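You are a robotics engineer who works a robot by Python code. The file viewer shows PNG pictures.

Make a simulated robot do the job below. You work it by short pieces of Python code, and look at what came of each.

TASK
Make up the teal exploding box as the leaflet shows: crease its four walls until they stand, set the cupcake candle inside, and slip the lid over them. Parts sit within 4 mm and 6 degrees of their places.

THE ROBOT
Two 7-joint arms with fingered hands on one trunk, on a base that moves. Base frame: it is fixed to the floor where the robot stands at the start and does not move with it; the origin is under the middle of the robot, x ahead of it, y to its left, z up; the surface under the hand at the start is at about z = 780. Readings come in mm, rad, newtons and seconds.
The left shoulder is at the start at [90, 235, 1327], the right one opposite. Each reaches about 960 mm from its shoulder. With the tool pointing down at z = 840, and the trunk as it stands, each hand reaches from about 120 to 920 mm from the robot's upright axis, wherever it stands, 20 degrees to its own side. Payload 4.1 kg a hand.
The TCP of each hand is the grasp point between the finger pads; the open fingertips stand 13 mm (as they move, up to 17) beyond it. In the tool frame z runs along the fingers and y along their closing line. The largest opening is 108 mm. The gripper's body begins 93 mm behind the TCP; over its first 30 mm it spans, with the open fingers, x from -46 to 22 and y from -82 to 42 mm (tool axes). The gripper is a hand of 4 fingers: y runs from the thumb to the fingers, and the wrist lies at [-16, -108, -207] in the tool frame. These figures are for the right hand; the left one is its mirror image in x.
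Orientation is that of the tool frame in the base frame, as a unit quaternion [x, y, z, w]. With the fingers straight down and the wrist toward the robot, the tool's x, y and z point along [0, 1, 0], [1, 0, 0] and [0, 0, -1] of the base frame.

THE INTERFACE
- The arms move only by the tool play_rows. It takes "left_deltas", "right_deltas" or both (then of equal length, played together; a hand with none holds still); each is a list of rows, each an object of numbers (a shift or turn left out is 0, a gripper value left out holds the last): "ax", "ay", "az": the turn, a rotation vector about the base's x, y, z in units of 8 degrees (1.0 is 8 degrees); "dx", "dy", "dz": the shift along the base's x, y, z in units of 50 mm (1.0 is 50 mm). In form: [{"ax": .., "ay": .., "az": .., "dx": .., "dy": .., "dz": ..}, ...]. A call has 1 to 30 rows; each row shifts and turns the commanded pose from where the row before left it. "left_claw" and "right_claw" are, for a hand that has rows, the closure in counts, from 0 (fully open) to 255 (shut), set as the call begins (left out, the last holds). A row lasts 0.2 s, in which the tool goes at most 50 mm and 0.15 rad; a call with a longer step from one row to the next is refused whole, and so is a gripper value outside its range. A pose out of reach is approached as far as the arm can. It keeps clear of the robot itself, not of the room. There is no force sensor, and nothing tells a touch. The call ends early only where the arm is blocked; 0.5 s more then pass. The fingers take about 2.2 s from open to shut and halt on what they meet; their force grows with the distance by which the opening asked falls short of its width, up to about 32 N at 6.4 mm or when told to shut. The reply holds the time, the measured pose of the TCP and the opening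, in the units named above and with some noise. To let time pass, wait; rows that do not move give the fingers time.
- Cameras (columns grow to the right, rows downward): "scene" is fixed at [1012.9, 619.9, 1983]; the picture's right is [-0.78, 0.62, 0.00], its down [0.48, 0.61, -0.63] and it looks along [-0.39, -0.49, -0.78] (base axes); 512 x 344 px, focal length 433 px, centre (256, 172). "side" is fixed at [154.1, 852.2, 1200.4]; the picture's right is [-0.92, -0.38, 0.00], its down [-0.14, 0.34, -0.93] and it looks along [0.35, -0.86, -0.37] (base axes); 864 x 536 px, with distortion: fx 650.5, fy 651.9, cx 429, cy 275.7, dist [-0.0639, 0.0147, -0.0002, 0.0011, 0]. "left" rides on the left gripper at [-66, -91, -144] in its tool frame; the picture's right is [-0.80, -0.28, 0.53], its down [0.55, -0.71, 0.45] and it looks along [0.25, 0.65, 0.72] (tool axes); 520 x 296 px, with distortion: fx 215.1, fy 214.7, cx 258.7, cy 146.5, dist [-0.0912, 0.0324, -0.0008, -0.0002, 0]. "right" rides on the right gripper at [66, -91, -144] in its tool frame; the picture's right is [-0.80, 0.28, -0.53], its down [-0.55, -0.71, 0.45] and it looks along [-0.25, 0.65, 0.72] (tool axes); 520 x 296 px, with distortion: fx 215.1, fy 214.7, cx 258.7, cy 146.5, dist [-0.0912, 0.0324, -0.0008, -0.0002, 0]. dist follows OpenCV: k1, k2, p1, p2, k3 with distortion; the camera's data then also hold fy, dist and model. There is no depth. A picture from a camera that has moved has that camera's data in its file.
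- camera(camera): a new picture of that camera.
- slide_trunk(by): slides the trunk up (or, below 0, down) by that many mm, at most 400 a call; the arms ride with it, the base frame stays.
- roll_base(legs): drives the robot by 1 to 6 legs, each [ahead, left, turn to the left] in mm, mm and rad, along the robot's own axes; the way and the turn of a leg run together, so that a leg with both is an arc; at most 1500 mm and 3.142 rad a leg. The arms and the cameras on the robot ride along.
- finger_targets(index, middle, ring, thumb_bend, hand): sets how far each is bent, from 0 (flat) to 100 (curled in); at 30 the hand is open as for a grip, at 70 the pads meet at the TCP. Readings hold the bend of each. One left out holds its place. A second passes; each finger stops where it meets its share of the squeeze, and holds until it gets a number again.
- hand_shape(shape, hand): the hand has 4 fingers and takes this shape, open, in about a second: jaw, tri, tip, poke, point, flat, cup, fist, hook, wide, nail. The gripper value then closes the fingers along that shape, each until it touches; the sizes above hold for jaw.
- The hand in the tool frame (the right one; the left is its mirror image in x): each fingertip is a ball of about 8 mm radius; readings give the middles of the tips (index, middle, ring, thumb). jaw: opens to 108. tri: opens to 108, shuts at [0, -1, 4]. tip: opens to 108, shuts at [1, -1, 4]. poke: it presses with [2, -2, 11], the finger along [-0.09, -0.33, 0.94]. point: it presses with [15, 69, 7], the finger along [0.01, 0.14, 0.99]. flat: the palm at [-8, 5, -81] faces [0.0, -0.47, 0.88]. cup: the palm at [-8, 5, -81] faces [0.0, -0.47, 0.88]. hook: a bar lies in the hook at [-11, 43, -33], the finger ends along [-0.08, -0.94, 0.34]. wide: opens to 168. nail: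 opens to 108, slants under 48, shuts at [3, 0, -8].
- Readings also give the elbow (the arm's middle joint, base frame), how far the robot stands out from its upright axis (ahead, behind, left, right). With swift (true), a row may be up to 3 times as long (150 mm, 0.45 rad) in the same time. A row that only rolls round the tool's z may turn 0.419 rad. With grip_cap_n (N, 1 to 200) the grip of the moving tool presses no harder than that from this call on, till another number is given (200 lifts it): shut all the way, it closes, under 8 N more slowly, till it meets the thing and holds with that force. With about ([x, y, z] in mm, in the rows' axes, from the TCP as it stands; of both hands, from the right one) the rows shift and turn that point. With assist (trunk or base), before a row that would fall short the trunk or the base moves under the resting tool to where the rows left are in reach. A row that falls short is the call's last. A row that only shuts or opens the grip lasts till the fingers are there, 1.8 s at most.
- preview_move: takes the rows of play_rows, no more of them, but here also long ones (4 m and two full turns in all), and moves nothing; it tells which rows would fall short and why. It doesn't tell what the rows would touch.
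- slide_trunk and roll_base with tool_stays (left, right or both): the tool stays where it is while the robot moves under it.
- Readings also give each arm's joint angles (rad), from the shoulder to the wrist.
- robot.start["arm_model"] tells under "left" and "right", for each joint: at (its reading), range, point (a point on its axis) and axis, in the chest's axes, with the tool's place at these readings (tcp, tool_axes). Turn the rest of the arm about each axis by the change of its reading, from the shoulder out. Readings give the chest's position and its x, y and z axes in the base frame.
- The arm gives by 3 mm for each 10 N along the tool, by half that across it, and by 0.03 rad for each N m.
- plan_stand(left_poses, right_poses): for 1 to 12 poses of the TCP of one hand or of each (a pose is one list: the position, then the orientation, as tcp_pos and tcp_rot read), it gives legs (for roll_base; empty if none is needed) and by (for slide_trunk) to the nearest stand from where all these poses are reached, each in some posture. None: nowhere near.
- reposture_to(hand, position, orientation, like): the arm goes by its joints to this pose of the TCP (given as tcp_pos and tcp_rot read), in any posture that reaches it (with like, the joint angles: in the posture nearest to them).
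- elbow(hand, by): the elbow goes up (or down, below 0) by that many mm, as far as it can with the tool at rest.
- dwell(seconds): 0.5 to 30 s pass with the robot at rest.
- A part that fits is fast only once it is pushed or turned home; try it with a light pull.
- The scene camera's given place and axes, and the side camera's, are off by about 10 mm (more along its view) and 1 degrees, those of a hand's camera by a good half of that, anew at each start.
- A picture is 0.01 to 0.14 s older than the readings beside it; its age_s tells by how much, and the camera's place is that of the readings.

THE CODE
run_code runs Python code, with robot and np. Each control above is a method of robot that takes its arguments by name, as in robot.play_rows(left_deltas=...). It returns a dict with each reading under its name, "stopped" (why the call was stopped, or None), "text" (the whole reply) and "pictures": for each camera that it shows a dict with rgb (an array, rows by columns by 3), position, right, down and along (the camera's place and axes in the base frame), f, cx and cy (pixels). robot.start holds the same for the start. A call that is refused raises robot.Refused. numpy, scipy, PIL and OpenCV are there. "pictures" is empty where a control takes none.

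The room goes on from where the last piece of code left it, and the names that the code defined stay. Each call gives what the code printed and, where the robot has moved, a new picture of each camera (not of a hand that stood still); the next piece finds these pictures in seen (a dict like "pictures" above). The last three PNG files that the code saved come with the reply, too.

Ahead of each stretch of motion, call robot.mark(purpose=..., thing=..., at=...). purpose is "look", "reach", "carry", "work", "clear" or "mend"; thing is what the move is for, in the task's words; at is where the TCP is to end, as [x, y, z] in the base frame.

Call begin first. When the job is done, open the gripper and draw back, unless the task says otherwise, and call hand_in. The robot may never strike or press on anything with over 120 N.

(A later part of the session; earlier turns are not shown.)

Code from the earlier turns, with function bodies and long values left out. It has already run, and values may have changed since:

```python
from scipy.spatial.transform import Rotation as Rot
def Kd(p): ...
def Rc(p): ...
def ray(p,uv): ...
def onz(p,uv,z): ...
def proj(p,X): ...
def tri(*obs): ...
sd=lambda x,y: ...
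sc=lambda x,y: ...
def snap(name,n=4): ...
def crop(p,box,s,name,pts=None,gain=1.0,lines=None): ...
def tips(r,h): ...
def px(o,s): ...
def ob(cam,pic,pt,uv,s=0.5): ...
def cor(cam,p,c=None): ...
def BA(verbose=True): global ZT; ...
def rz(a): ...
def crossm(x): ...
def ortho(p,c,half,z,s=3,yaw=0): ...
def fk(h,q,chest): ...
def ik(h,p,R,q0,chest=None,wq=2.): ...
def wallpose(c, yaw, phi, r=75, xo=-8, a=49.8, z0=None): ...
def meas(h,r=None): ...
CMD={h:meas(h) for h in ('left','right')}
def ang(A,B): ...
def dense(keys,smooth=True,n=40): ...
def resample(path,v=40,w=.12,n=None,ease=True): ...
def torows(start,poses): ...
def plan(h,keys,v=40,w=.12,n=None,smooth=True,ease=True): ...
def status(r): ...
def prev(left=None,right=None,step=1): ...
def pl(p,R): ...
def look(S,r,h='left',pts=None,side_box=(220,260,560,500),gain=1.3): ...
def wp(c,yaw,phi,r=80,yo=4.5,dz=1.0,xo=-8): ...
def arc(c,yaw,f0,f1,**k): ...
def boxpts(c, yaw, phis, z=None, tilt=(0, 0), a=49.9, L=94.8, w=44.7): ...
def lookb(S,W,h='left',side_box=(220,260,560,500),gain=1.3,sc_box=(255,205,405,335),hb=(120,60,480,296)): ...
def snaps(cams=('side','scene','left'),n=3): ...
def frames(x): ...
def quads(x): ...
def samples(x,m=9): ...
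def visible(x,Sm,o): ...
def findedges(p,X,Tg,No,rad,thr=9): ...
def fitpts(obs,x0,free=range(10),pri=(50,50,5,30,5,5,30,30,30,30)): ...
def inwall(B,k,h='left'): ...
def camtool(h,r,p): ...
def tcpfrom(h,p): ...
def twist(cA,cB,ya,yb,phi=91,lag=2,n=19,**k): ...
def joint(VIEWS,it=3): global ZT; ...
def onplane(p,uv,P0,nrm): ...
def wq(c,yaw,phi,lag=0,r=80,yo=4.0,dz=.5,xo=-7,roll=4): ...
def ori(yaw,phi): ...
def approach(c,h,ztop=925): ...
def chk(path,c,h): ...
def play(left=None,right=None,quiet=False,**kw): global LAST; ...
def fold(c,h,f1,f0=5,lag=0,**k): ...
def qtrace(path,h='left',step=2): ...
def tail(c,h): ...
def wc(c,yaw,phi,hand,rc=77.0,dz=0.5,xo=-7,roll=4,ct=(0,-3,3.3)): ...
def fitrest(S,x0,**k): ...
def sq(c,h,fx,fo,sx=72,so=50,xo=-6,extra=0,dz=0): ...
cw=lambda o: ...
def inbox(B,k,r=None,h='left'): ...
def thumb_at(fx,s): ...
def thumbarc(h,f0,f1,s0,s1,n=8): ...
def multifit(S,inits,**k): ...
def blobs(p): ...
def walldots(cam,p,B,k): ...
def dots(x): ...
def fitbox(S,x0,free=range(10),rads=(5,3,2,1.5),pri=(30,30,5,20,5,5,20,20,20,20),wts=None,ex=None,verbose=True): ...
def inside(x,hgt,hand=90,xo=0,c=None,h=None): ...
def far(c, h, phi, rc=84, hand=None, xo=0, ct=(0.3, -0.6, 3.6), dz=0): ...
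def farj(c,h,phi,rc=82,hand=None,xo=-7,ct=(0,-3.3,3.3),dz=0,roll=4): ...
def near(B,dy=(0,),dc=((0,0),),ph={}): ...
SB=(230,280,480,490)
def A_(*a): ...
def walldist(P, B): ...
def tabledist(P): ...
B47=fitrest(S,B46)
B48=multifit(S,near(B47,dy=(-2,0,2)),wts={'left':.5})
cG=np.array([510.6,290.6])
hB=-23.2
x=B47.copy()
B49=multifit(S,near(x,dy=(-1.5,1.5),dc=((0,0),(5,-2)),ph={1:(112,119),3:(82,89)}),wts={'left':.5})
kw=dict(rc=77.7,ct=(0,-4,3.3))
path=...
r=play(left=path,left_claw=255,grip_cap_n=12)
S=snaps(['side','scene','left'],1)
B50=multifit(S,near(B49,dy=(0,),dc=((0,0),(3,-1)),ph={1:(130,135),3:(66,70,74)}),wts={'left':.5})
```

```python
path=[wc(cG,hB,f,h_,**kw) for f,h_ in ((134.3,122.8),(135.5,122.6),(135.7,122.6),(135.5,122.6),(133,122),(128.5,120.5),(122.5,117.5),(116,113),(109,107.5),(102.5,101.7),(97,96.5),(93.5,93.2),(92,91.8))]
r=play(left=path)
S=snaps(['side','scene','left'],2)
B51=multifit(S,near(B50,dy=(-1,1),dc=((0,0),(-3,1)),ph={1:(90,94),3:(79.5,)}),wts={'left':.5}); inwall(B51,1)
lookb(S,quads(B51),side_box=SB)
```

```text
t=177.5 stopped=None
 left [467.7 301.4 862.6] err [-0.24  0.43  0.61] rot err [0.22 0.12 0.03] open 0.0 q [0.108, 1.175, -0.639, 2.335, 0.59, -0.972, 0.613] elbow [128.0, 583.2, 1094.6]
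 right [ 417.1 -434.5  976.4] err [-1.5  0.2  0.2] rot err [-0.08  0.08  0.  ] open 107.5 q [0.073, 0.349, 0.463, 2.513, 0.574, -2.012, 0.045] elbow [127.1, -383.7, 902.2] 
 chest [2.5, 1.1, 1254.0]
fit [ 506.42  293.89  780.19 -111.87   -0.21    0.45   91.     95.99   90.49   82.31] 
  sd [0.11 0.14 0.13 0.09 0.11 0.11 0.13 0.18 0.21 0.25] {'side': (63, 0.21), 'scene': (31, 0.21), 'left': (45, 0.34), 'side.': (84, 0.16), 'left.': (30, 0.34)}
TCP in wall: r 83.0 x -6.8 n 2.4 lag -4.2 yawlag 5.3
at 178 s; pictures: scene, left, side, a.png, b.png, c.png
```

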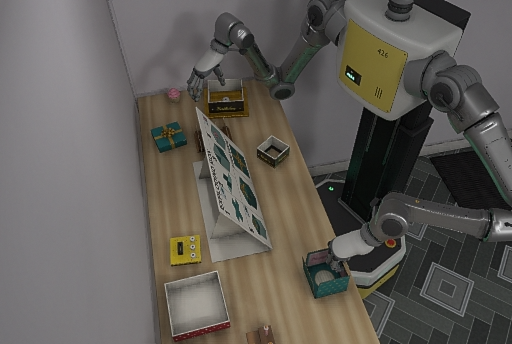

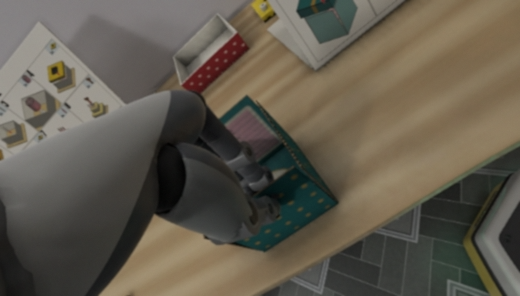

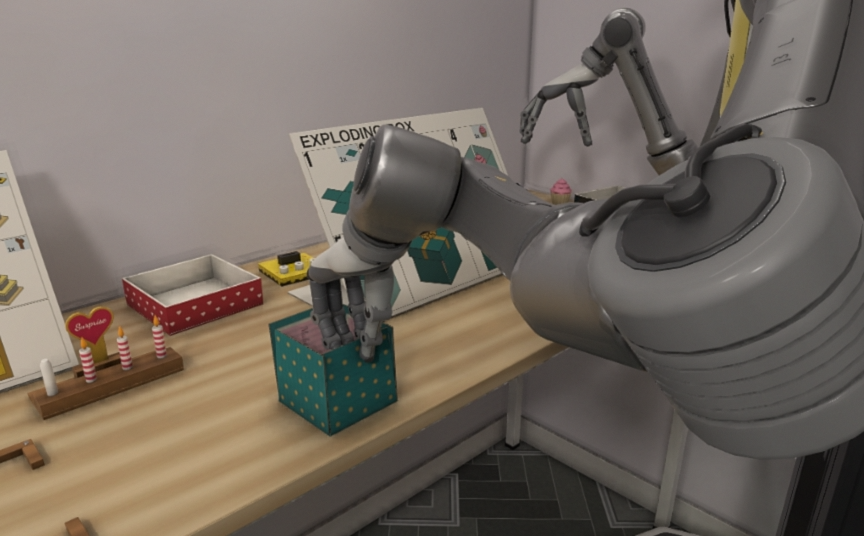

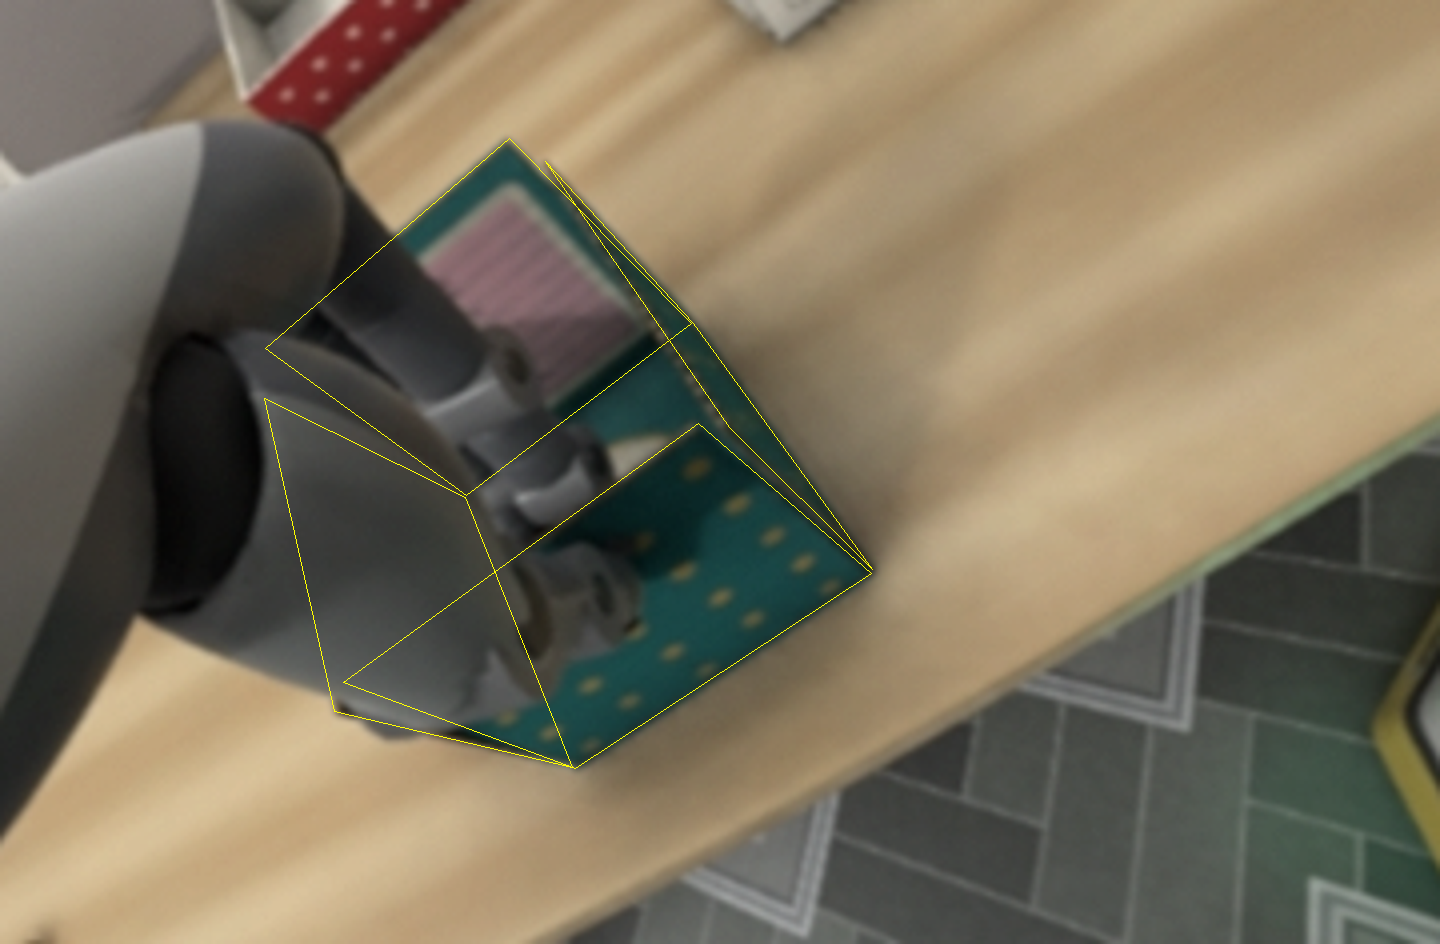

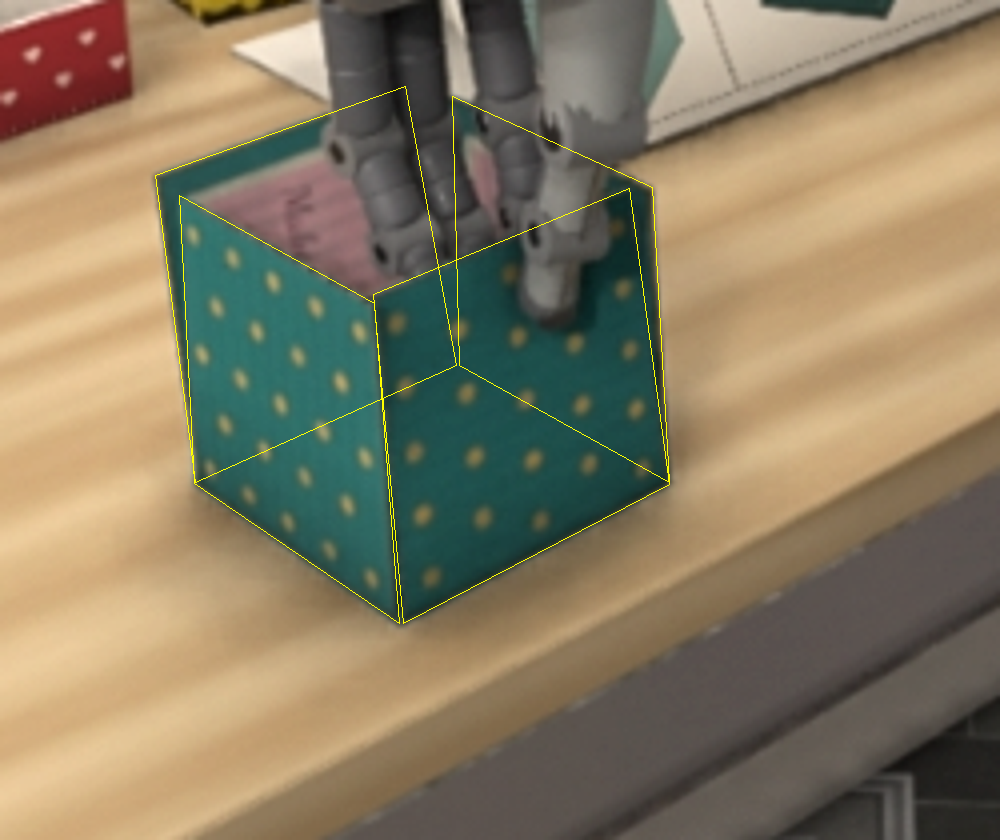

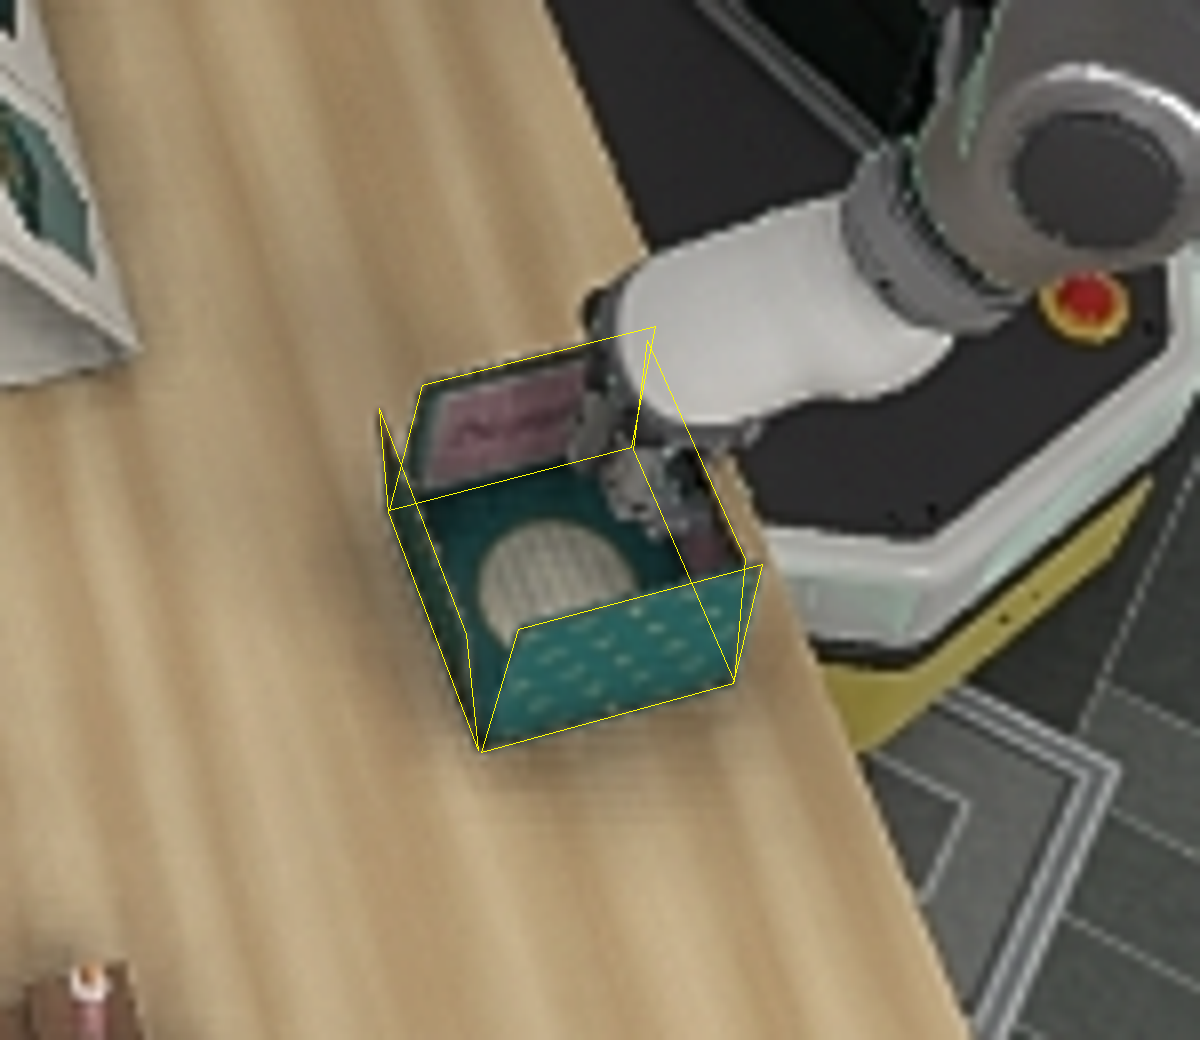

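```python
def abouthinge(B,k,deg,pose,press=0):
    H,d,l,n=frames(B)[2][k]; Rr=Rot.from_rotvec(np.radians(deg)*np.cross(d,n)).as_matrix()
    return H+Rr@(pose[0]-H)-press*(Rr@d),Rr@pose[1]
P0=CMD['left']
path=[abouthinge(B51,1,a,P0,pr) for a,pr in ((-1.2,.4),(-3,.6),(-4.3,.6),(-4.6,.6))]
r=play(left=path)
S=snaps(['side','scene','left'],1)
B52=multifit(S,near(B51,dc=((0,0),(-3,1)),ph={1:(91,94)}),wts={'left':.5}); inwall(B52,1)
```

```text
t=178.8 stopped=None
 left [461.4 305.4 862.1] err [-0.41  1.97  0.03] rot err [ 0.24  0.13 -0.09] open 0.0 q [0.01, 1.176, -0.593, 2.347, 0.501, -0.88, 0.613] elbow [98.8, 587.5, 1092.7]
 right [ 417.  -434.7  976.4] err [-1.6  0.   0.2] rot err [-0.08  0.08  0.  ] open 107.5 q [0.073, 0.349, 0.463, 2.512, 0.574, -2.012, 0.045] elbow [127.1, -383.7, 902.2] 
 chest [2.2, 0.9, 1254.0]
fit [ 507.28  294.13  779.66 -111.74    0.04    0.41   90.89   91.86   90.64   82.19] 
  sd [0.13 0.16 0.14 0.09 0.11 0.11 0.14 0.2  0.24 0.26] {'side': (72, 0.35), 'scene': (41, 0.36), 'left': (37, 0.34), 'side.': (84, 0.17), 'left.': (28, 0.51)}
TCP in wall: r 82.6 x -5.9 n 0.7 lag -4.4 yawlag 5.6
at 179 s; pictures: scene, left, side
```

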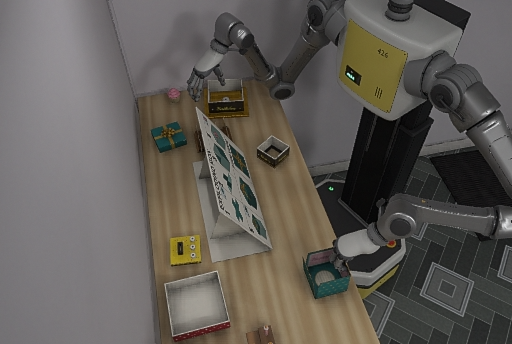

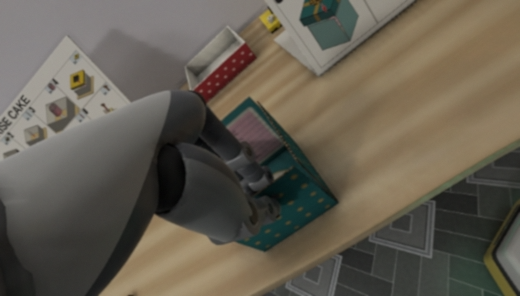

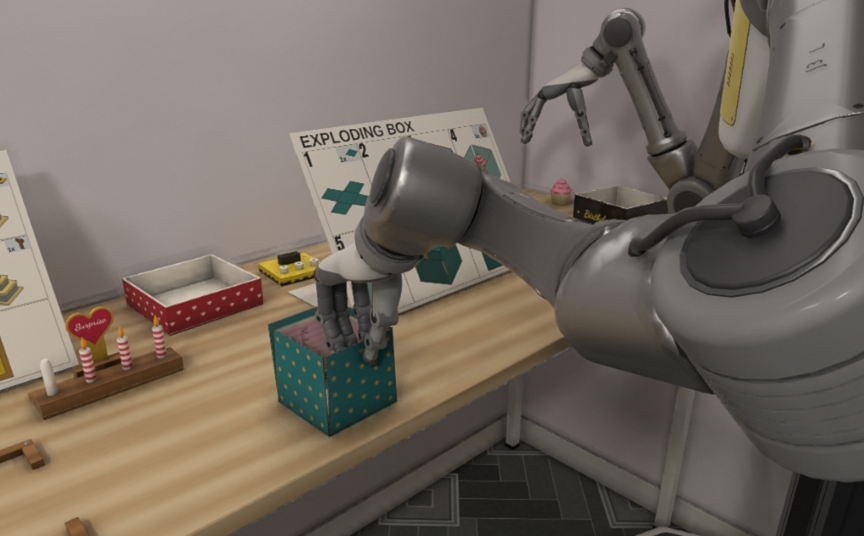

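```python
cG=B52[:2].copy(); hB=B52[3]+90
p0,R0=CMD['left']
robot.mark(purpose='clear',thing='front wall of the teal box',at=(p0+[0,0,34]).tolist())
play(left=[CMD['left']],left_claw=180,quiet=True)
keys=[(p0+[0,0,33],ori(hB,89)@rz(4)),inside(55,120,93,xo=-7,c=cG,h=hB),farj(cG,hB,83,110,hand=97),farj(cG,hB,82.2,96,hand=98)]
path=plan('left',keys,v=24)
TJ=np.array([[-8,24,4.5],[10,24,4.5],[28,24,0],[3,-24,3]])
print(len(path),[round(walldist(p+TJ@R.T,B52).min()-8) for p,R in path])
robot.mark(purpose='reach',thing='far wall of the teal box',at=farj(cG,hB,82.2,82)[0].tolist())
r=play(left=path)
S=snaps(['side','scene','left'],2)
B53=multifit(S,near(B52,dy=(-1,1)),wts={'left':.5}); B53=fitrest(S,B53); print(inbox(B53,1))
lookb(S,quads(B53),side_box=SB)
```

```text
9 [14, 20, 14, 21, 23, 11, 16, 16, 13]
t=182.9 stopped=None
 left [567.  262.4 878.6] err [ 0.31 -0.25  0.02] rot err [-0.18 -0.    0.04] open 31.6 q [0.483, 1.005, -0.744, 2.107, 0.798, -1.19, 0.578] elbow [241.5, 534.8, 1076.4]
 right [ 416.8 -434.6  976.5] err [-1.8  0.1  0.3] rot err [-0.08  0.08  0.  ] open 107.5 q [0.072, 0.349, 0.464, 2.515, 0.576, -2.014, 0.045] elbow [124.1, -380.8, 903.2] 
 chest [2.8, 1.1, 1254.1]
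fit [ 506.9   294.78  779.93 -112.     -0.23    0.32   91.1    91.11   90.75   82.25] 
  sd [0.13 0.15 0.12 0.08 0.11 0.1  0.14 0.2  0.14 0.19] {'side': (105, 0.29), 'scene': (35, 0.3), 'left': (54, 0.35), 'side.': (88, 0.16)}
fit [ 506.58  295.13  780.66 -112.03    0.      0.     91.25   91.07   90.9    82.28] 
  sd [0.09 0.08 0.   0.07 0.   0.   0.09 0.12 0.16 0.22] {'side': (105, 0.3), 'scene': (35, 0.3), 'left': (48, 0.44), 'side.': (88, 0.14)}
[[139.75 -16.94  90.86]
 [140.91   0.42  90.33]
 [143.42  18.75  94.65]
 [ 95.09  -5.09  98.75]]
at 183 s; pictures: scene, left, side, a.png, b.png, c.png
```

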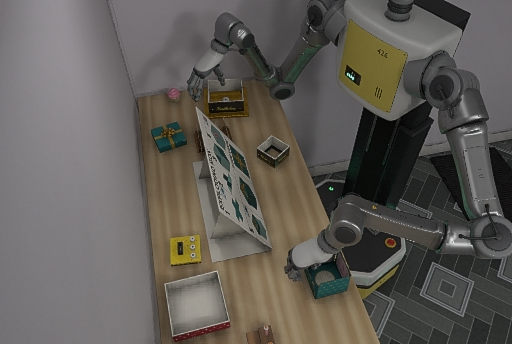

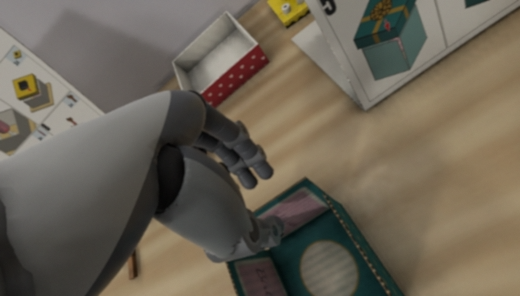

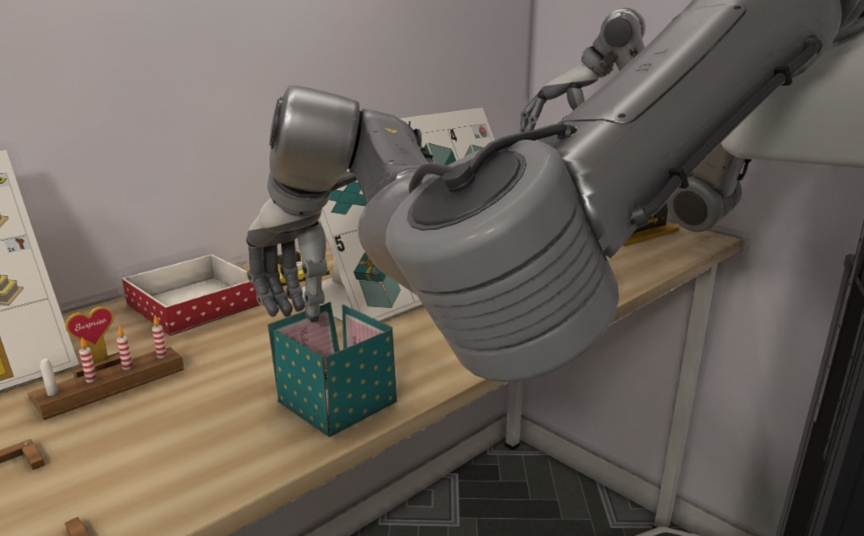

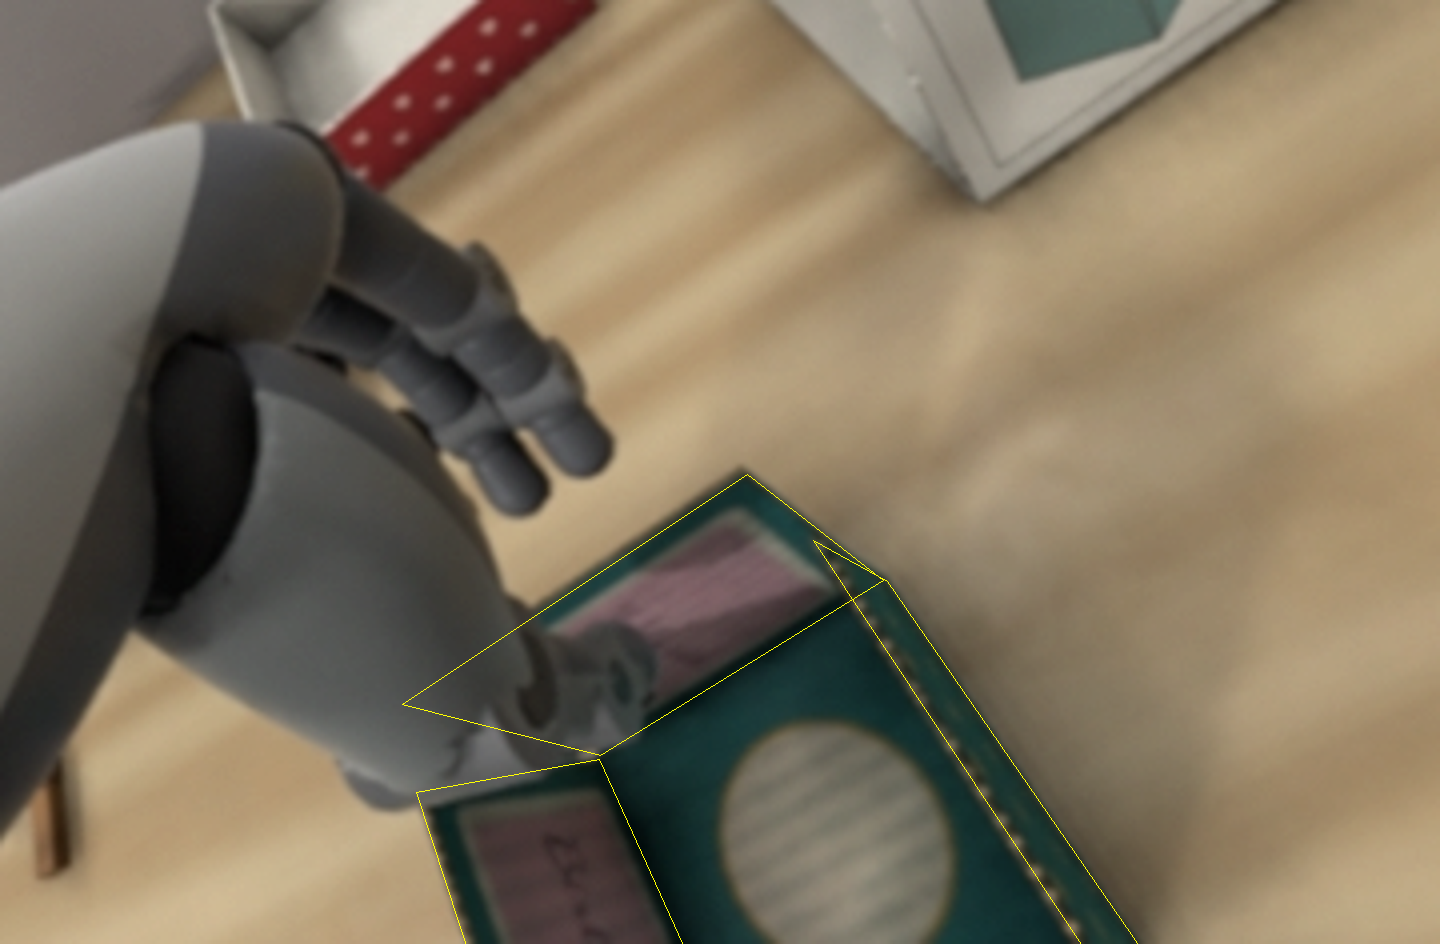

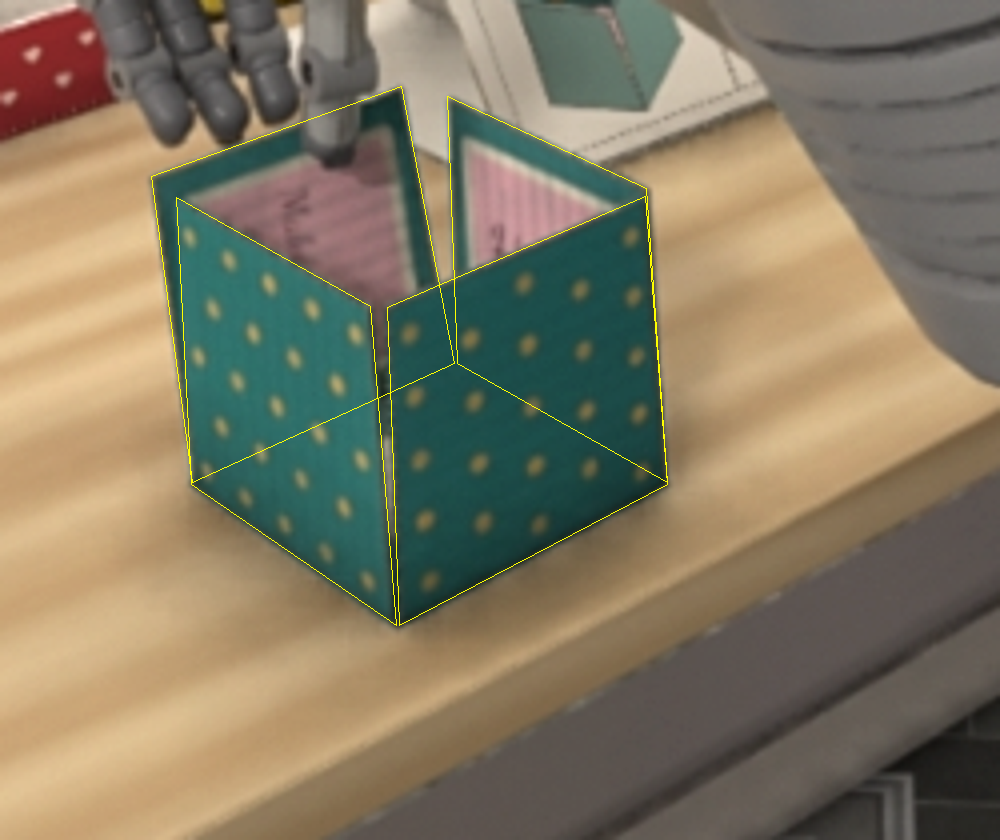

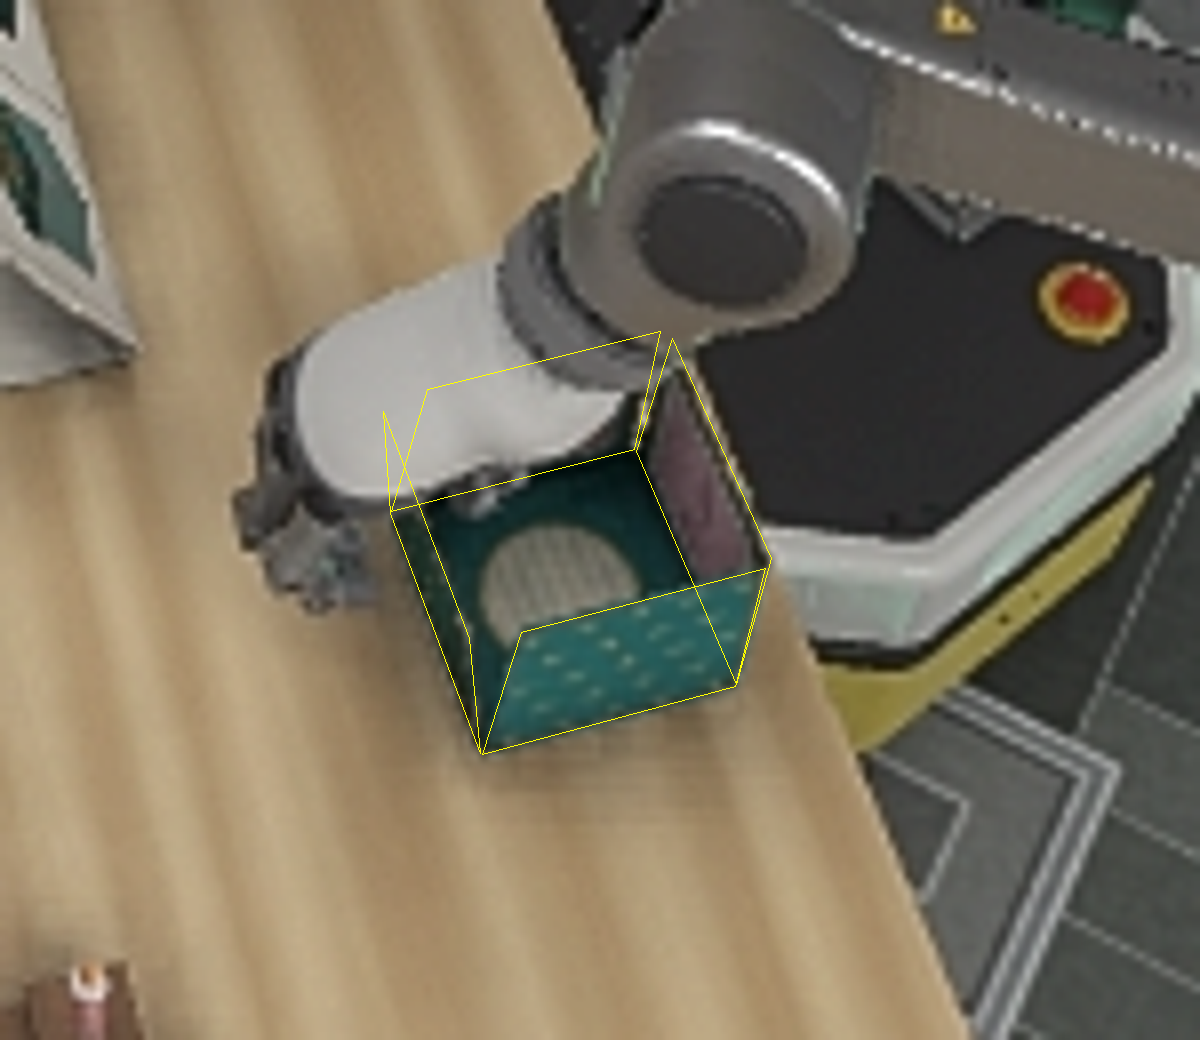

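```python
cG=B53[:2].copy()+[.3,-.4]; hB=B53[3]+90
r=play(left=plan('left',[farj(cG,hB,82.2,82,hand=98)],n=3,smooth=False),left_claw=205,quiet=True)
r=play(left=[CMD['left']],left_claw=255,grip_cap_n=12,quiet=True)
path=[farj(cG,hB,f,rc) for f,rc in ((83.2,81.5),(85.5,81),(88.5,80.8),(91.3,80.8),(92.6,80.8))]
robot.mark(purpose='work',thing='far wall of the teal box',at=path[-1][0].tolist())
r=play(left=path)
S=snaps(['side','scene','left'],2)
B54=multifit(S,near(B53,dy=(-2,0,2),ph={3:(89,93)}),wts={'left':.5}); print(inbox(B54,1))
lookb(S,quads(B54),side_box=SB)
```

```text
t=187.4 stopped=None
 left [549.4 269.3 865.6] err [-0.72 -0.13  0.78] rot err [ 0.15  0.27 -0.21] open 0.2 q [0.29, 1.023, -0.686, 2.171, 0.585, -0.993, 0.586] elbow [185.6, 548.1, 1057.7]
 right [ 417.1 -434.8  976.2] err [-1.5 -0.1  0. ] rot err [-0.08  0.08  0.  ] open 107.5 q [0.073, 0.349, 0.464, 2.513, 0.574, -2.012, 0.045] elbow [124.1, -380.8, 903.2] 
 chest [2.4, 0.9, 1254.2]
fit [ 505.33  288.76  779.86 -107.63   -0.34    0.13   91.31   90.9    90.87   91.38] 
  sd [0.13 0.14 0.13 0.08 0.1  0.12 0.15 0.18 0.2  0.17] {'side': (103, 0.27), 'scene': (35, 0.3), 'left': (58, 0.47), 'side.': (88, 0.17), 'scene.': (4, 1.55)}
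[[101.99 -14.48  82.58]
 [103.21   4.35  82.65]
 [103.29  21.42  86.57]
 [ 90.2   -5.42  82.4 ]]
at 187 s; pictures: scene, left, side, a.png, b.png, c.png
```

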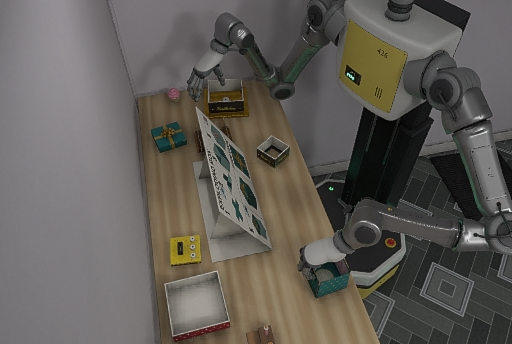

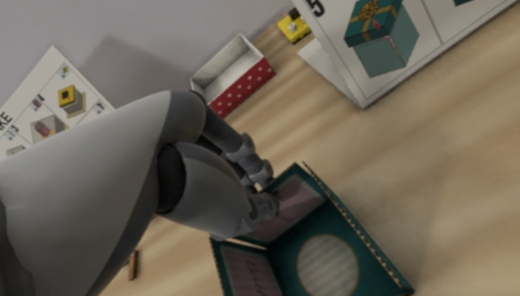

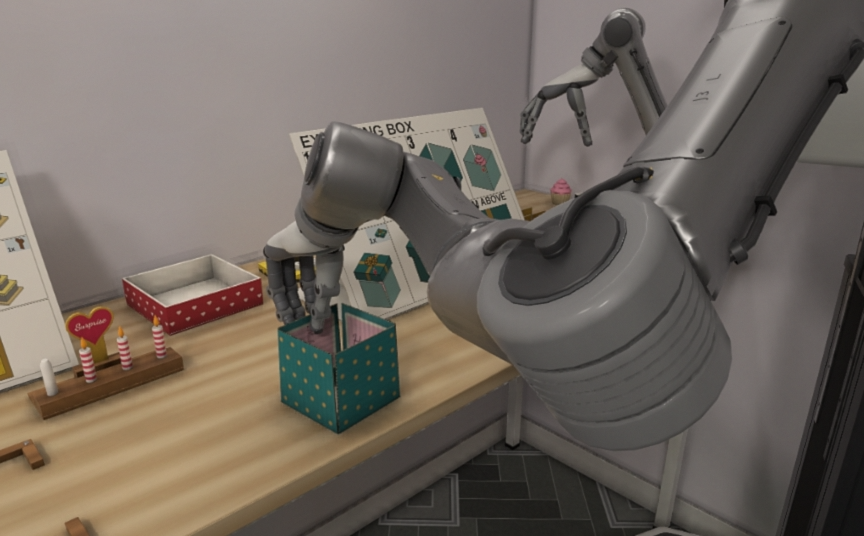

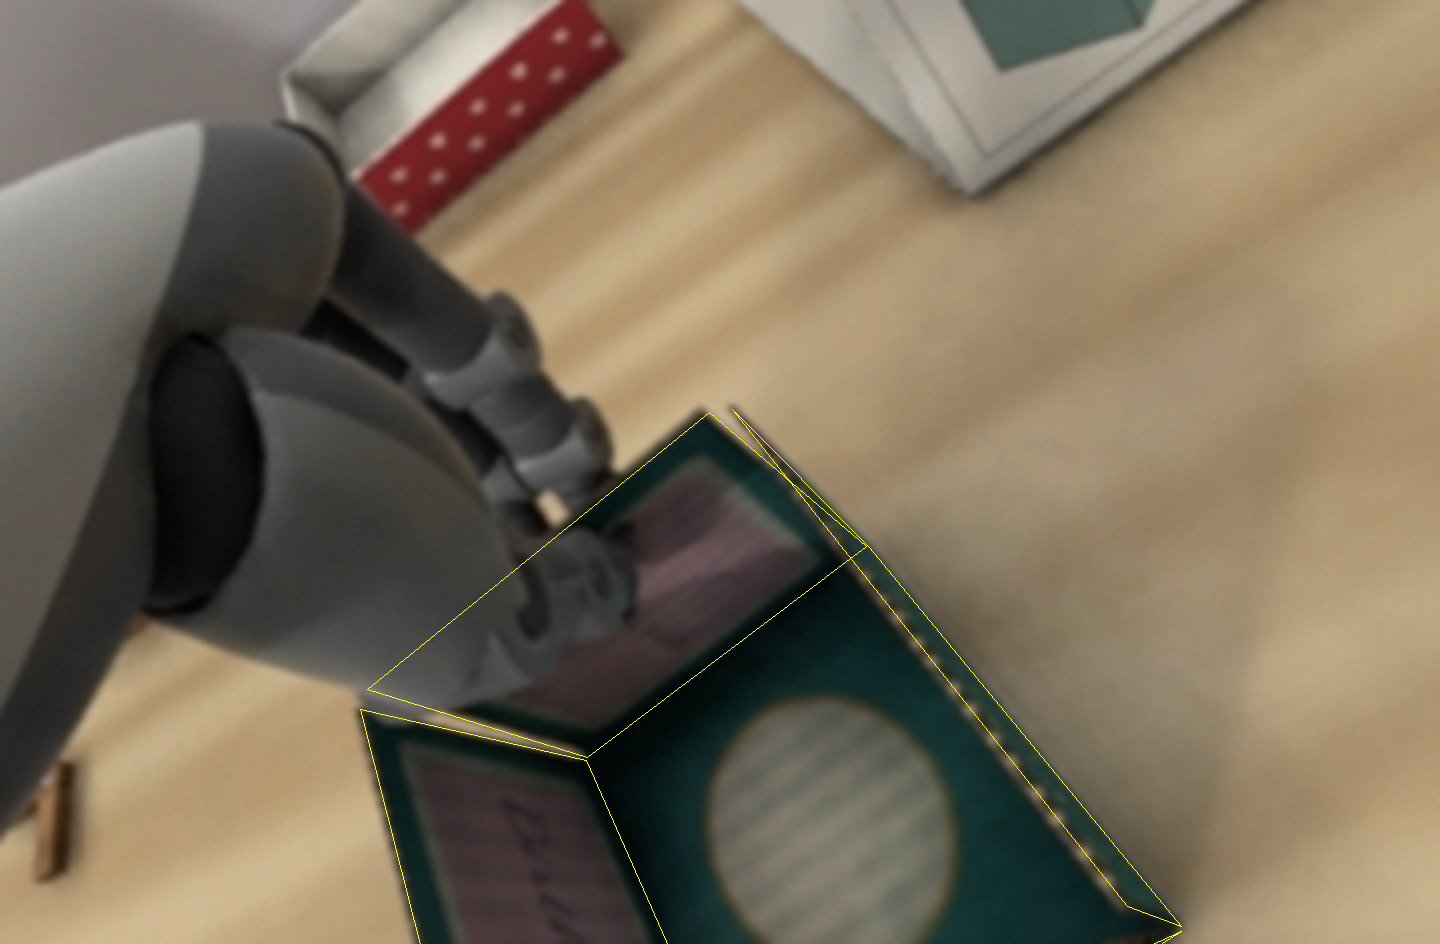

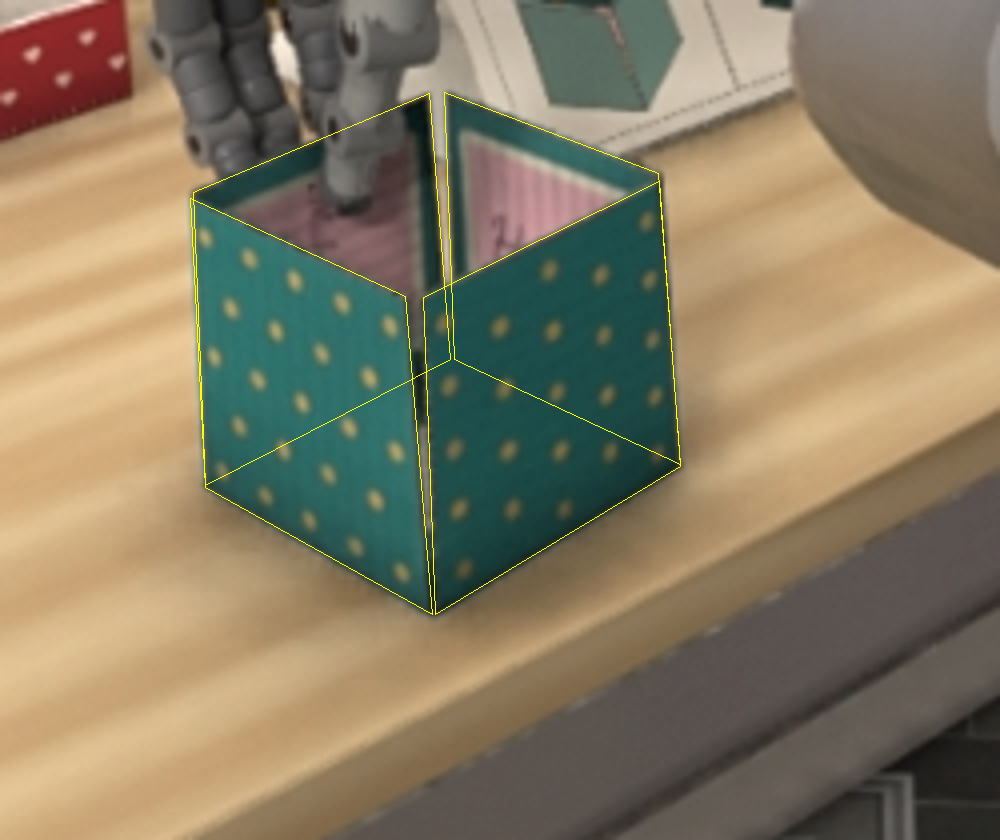

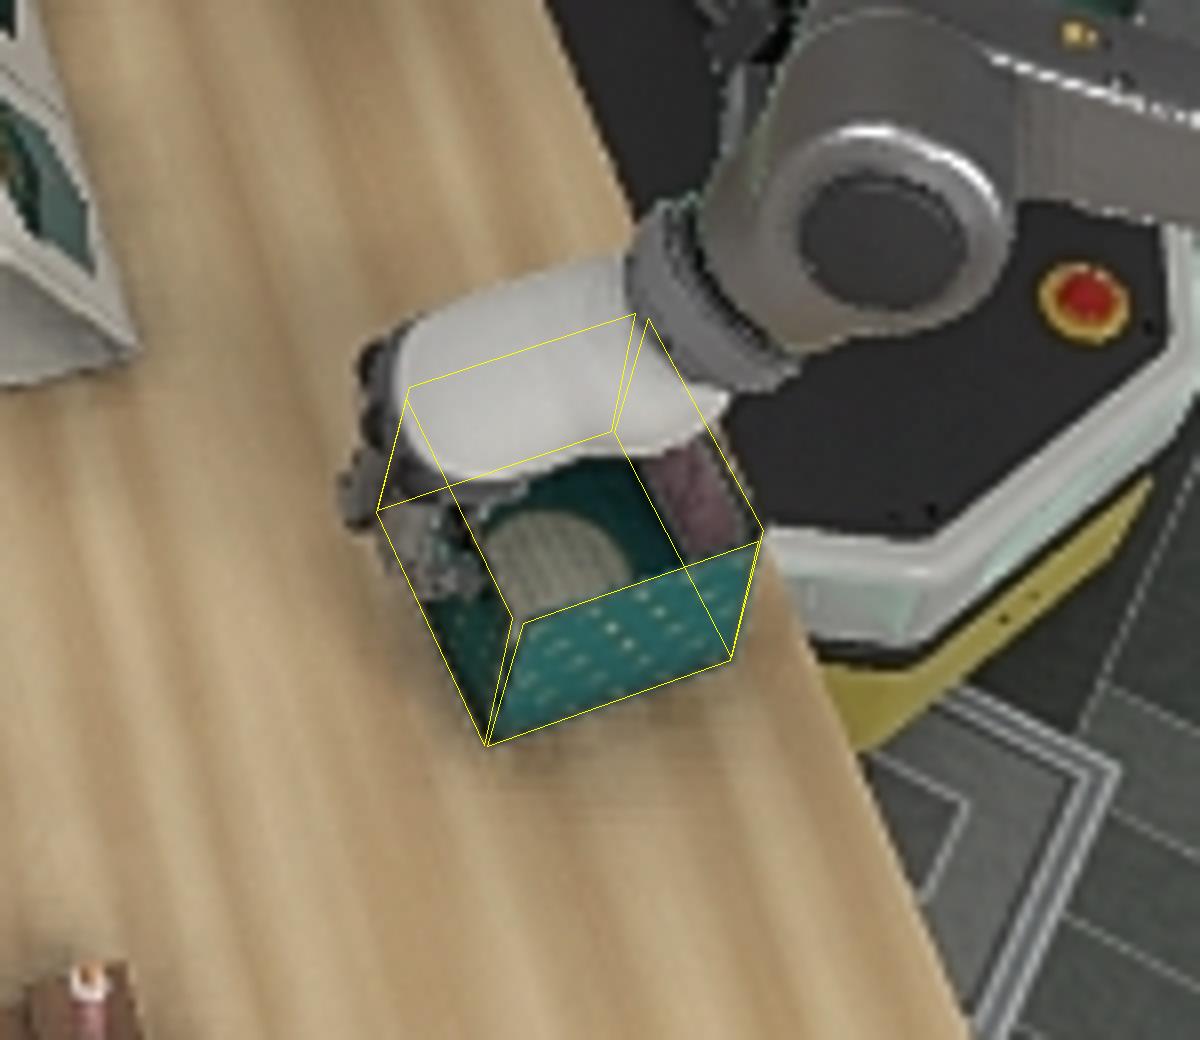

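```python
p0,R0=CMD['left']
park=(A_(295,380,925),ori(-22,76))
keys=[(p0+[0,0,36],R0),(A_(500,292,925),ori(-22,86)),(A_(400,335,935),ori(-22,82)),park]
path=plan('left',keys,v=38)
print(len(path),[round(walldist(p+TJ@R.T,B54).min()-8) for p,R in path]); print(qtrace(path))
robot.mark(purpose='clear',thing='teal box',at=park[0].tolist())
play(left=[CMD['left']],left_claw=170,quiet=True)
r=play(left=path)
S=snaps(['side','scene','left','right'],4)
B55=multifit({k:S[k] for k in ('side','scene','left')},near(B54,dy=(-2,0,2)),wts={'left':.5}); B55=fitrest({k:S[k] for k in ('side','scene','left')},B55)
lookb(S,quads(B55),side_box=SB,h='none')
```

```text
10 [16, 29, 42, 43, 48, 62, 87, 117, 142, 155]
[[ 0.3   1.1  -0.63  2.28  0.64 -1.06  0.65  0.04]
 [ 0.03  1.2  -0.47  2.46  0.54 -1.02  0.75  0.13]
 [-0.28  1.54 -0.47  2.51  0.18 -0.63  1.1   0.86]
 [-0.88  1.43 -0.06  2.51 -0.04 -0.42  1.08  0.34]
 [-1.09  1.3   0.06  2.48 -0.13 -0.26  1.02  0.14]]
t=191.7 stopped=None
 left [292.3 380.6 923.5] err [-2.7  0.6 -1.5] rot err [ 0.06 -0.25 -0.25] open 35.2 q [-1.124, 1.33, 0.07, 2.424, -0.4, -0.197, 1.297] elbow [-110.1, 584.0, 1256.0]
 right [ 416.7 -434.4  976.5] err [-1.9  0.3  0.3] rot err [-0.08  0.08  0.  ] open 107.5 q [0.073, 0.349, 0.461, 2.508, 0.571, -2.011, 0.045] elbow [126.2, -380.9, 901.4] 
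 chest [1.4, 1.1, 1254.6]
fit [ 504.86  289.65  780.33 -107.62   -0.3     0.17   91.25   90.97   90.89   91.27] 
  sd [0.13 0.18 0.13 0.08 0.11 0.11 0.15 0.19 0.19 0.15] {'side': (113, 0.23), 'scene': (58, 0.22), 'left': (40, 0.23), 'side.': (88, 0.19), 'left.': (36, 0.43)}
fit [ 504.94  289.65  780.66 -107.56    0.      0.     91.27   91.09   91.08   91.51] 
  sd [0.08 0.08 0.   0.06 0.   0.   0.1  0.12 0.18 0.14] {'side': (114, 0.22), 'scene': (57, 0.27), 'left': (40, 0.25), 'side.': (88, 0.15), 'left.': (36, 0.35)}
at 192 s; pictures: scene, left, side, b.png, c.png
```

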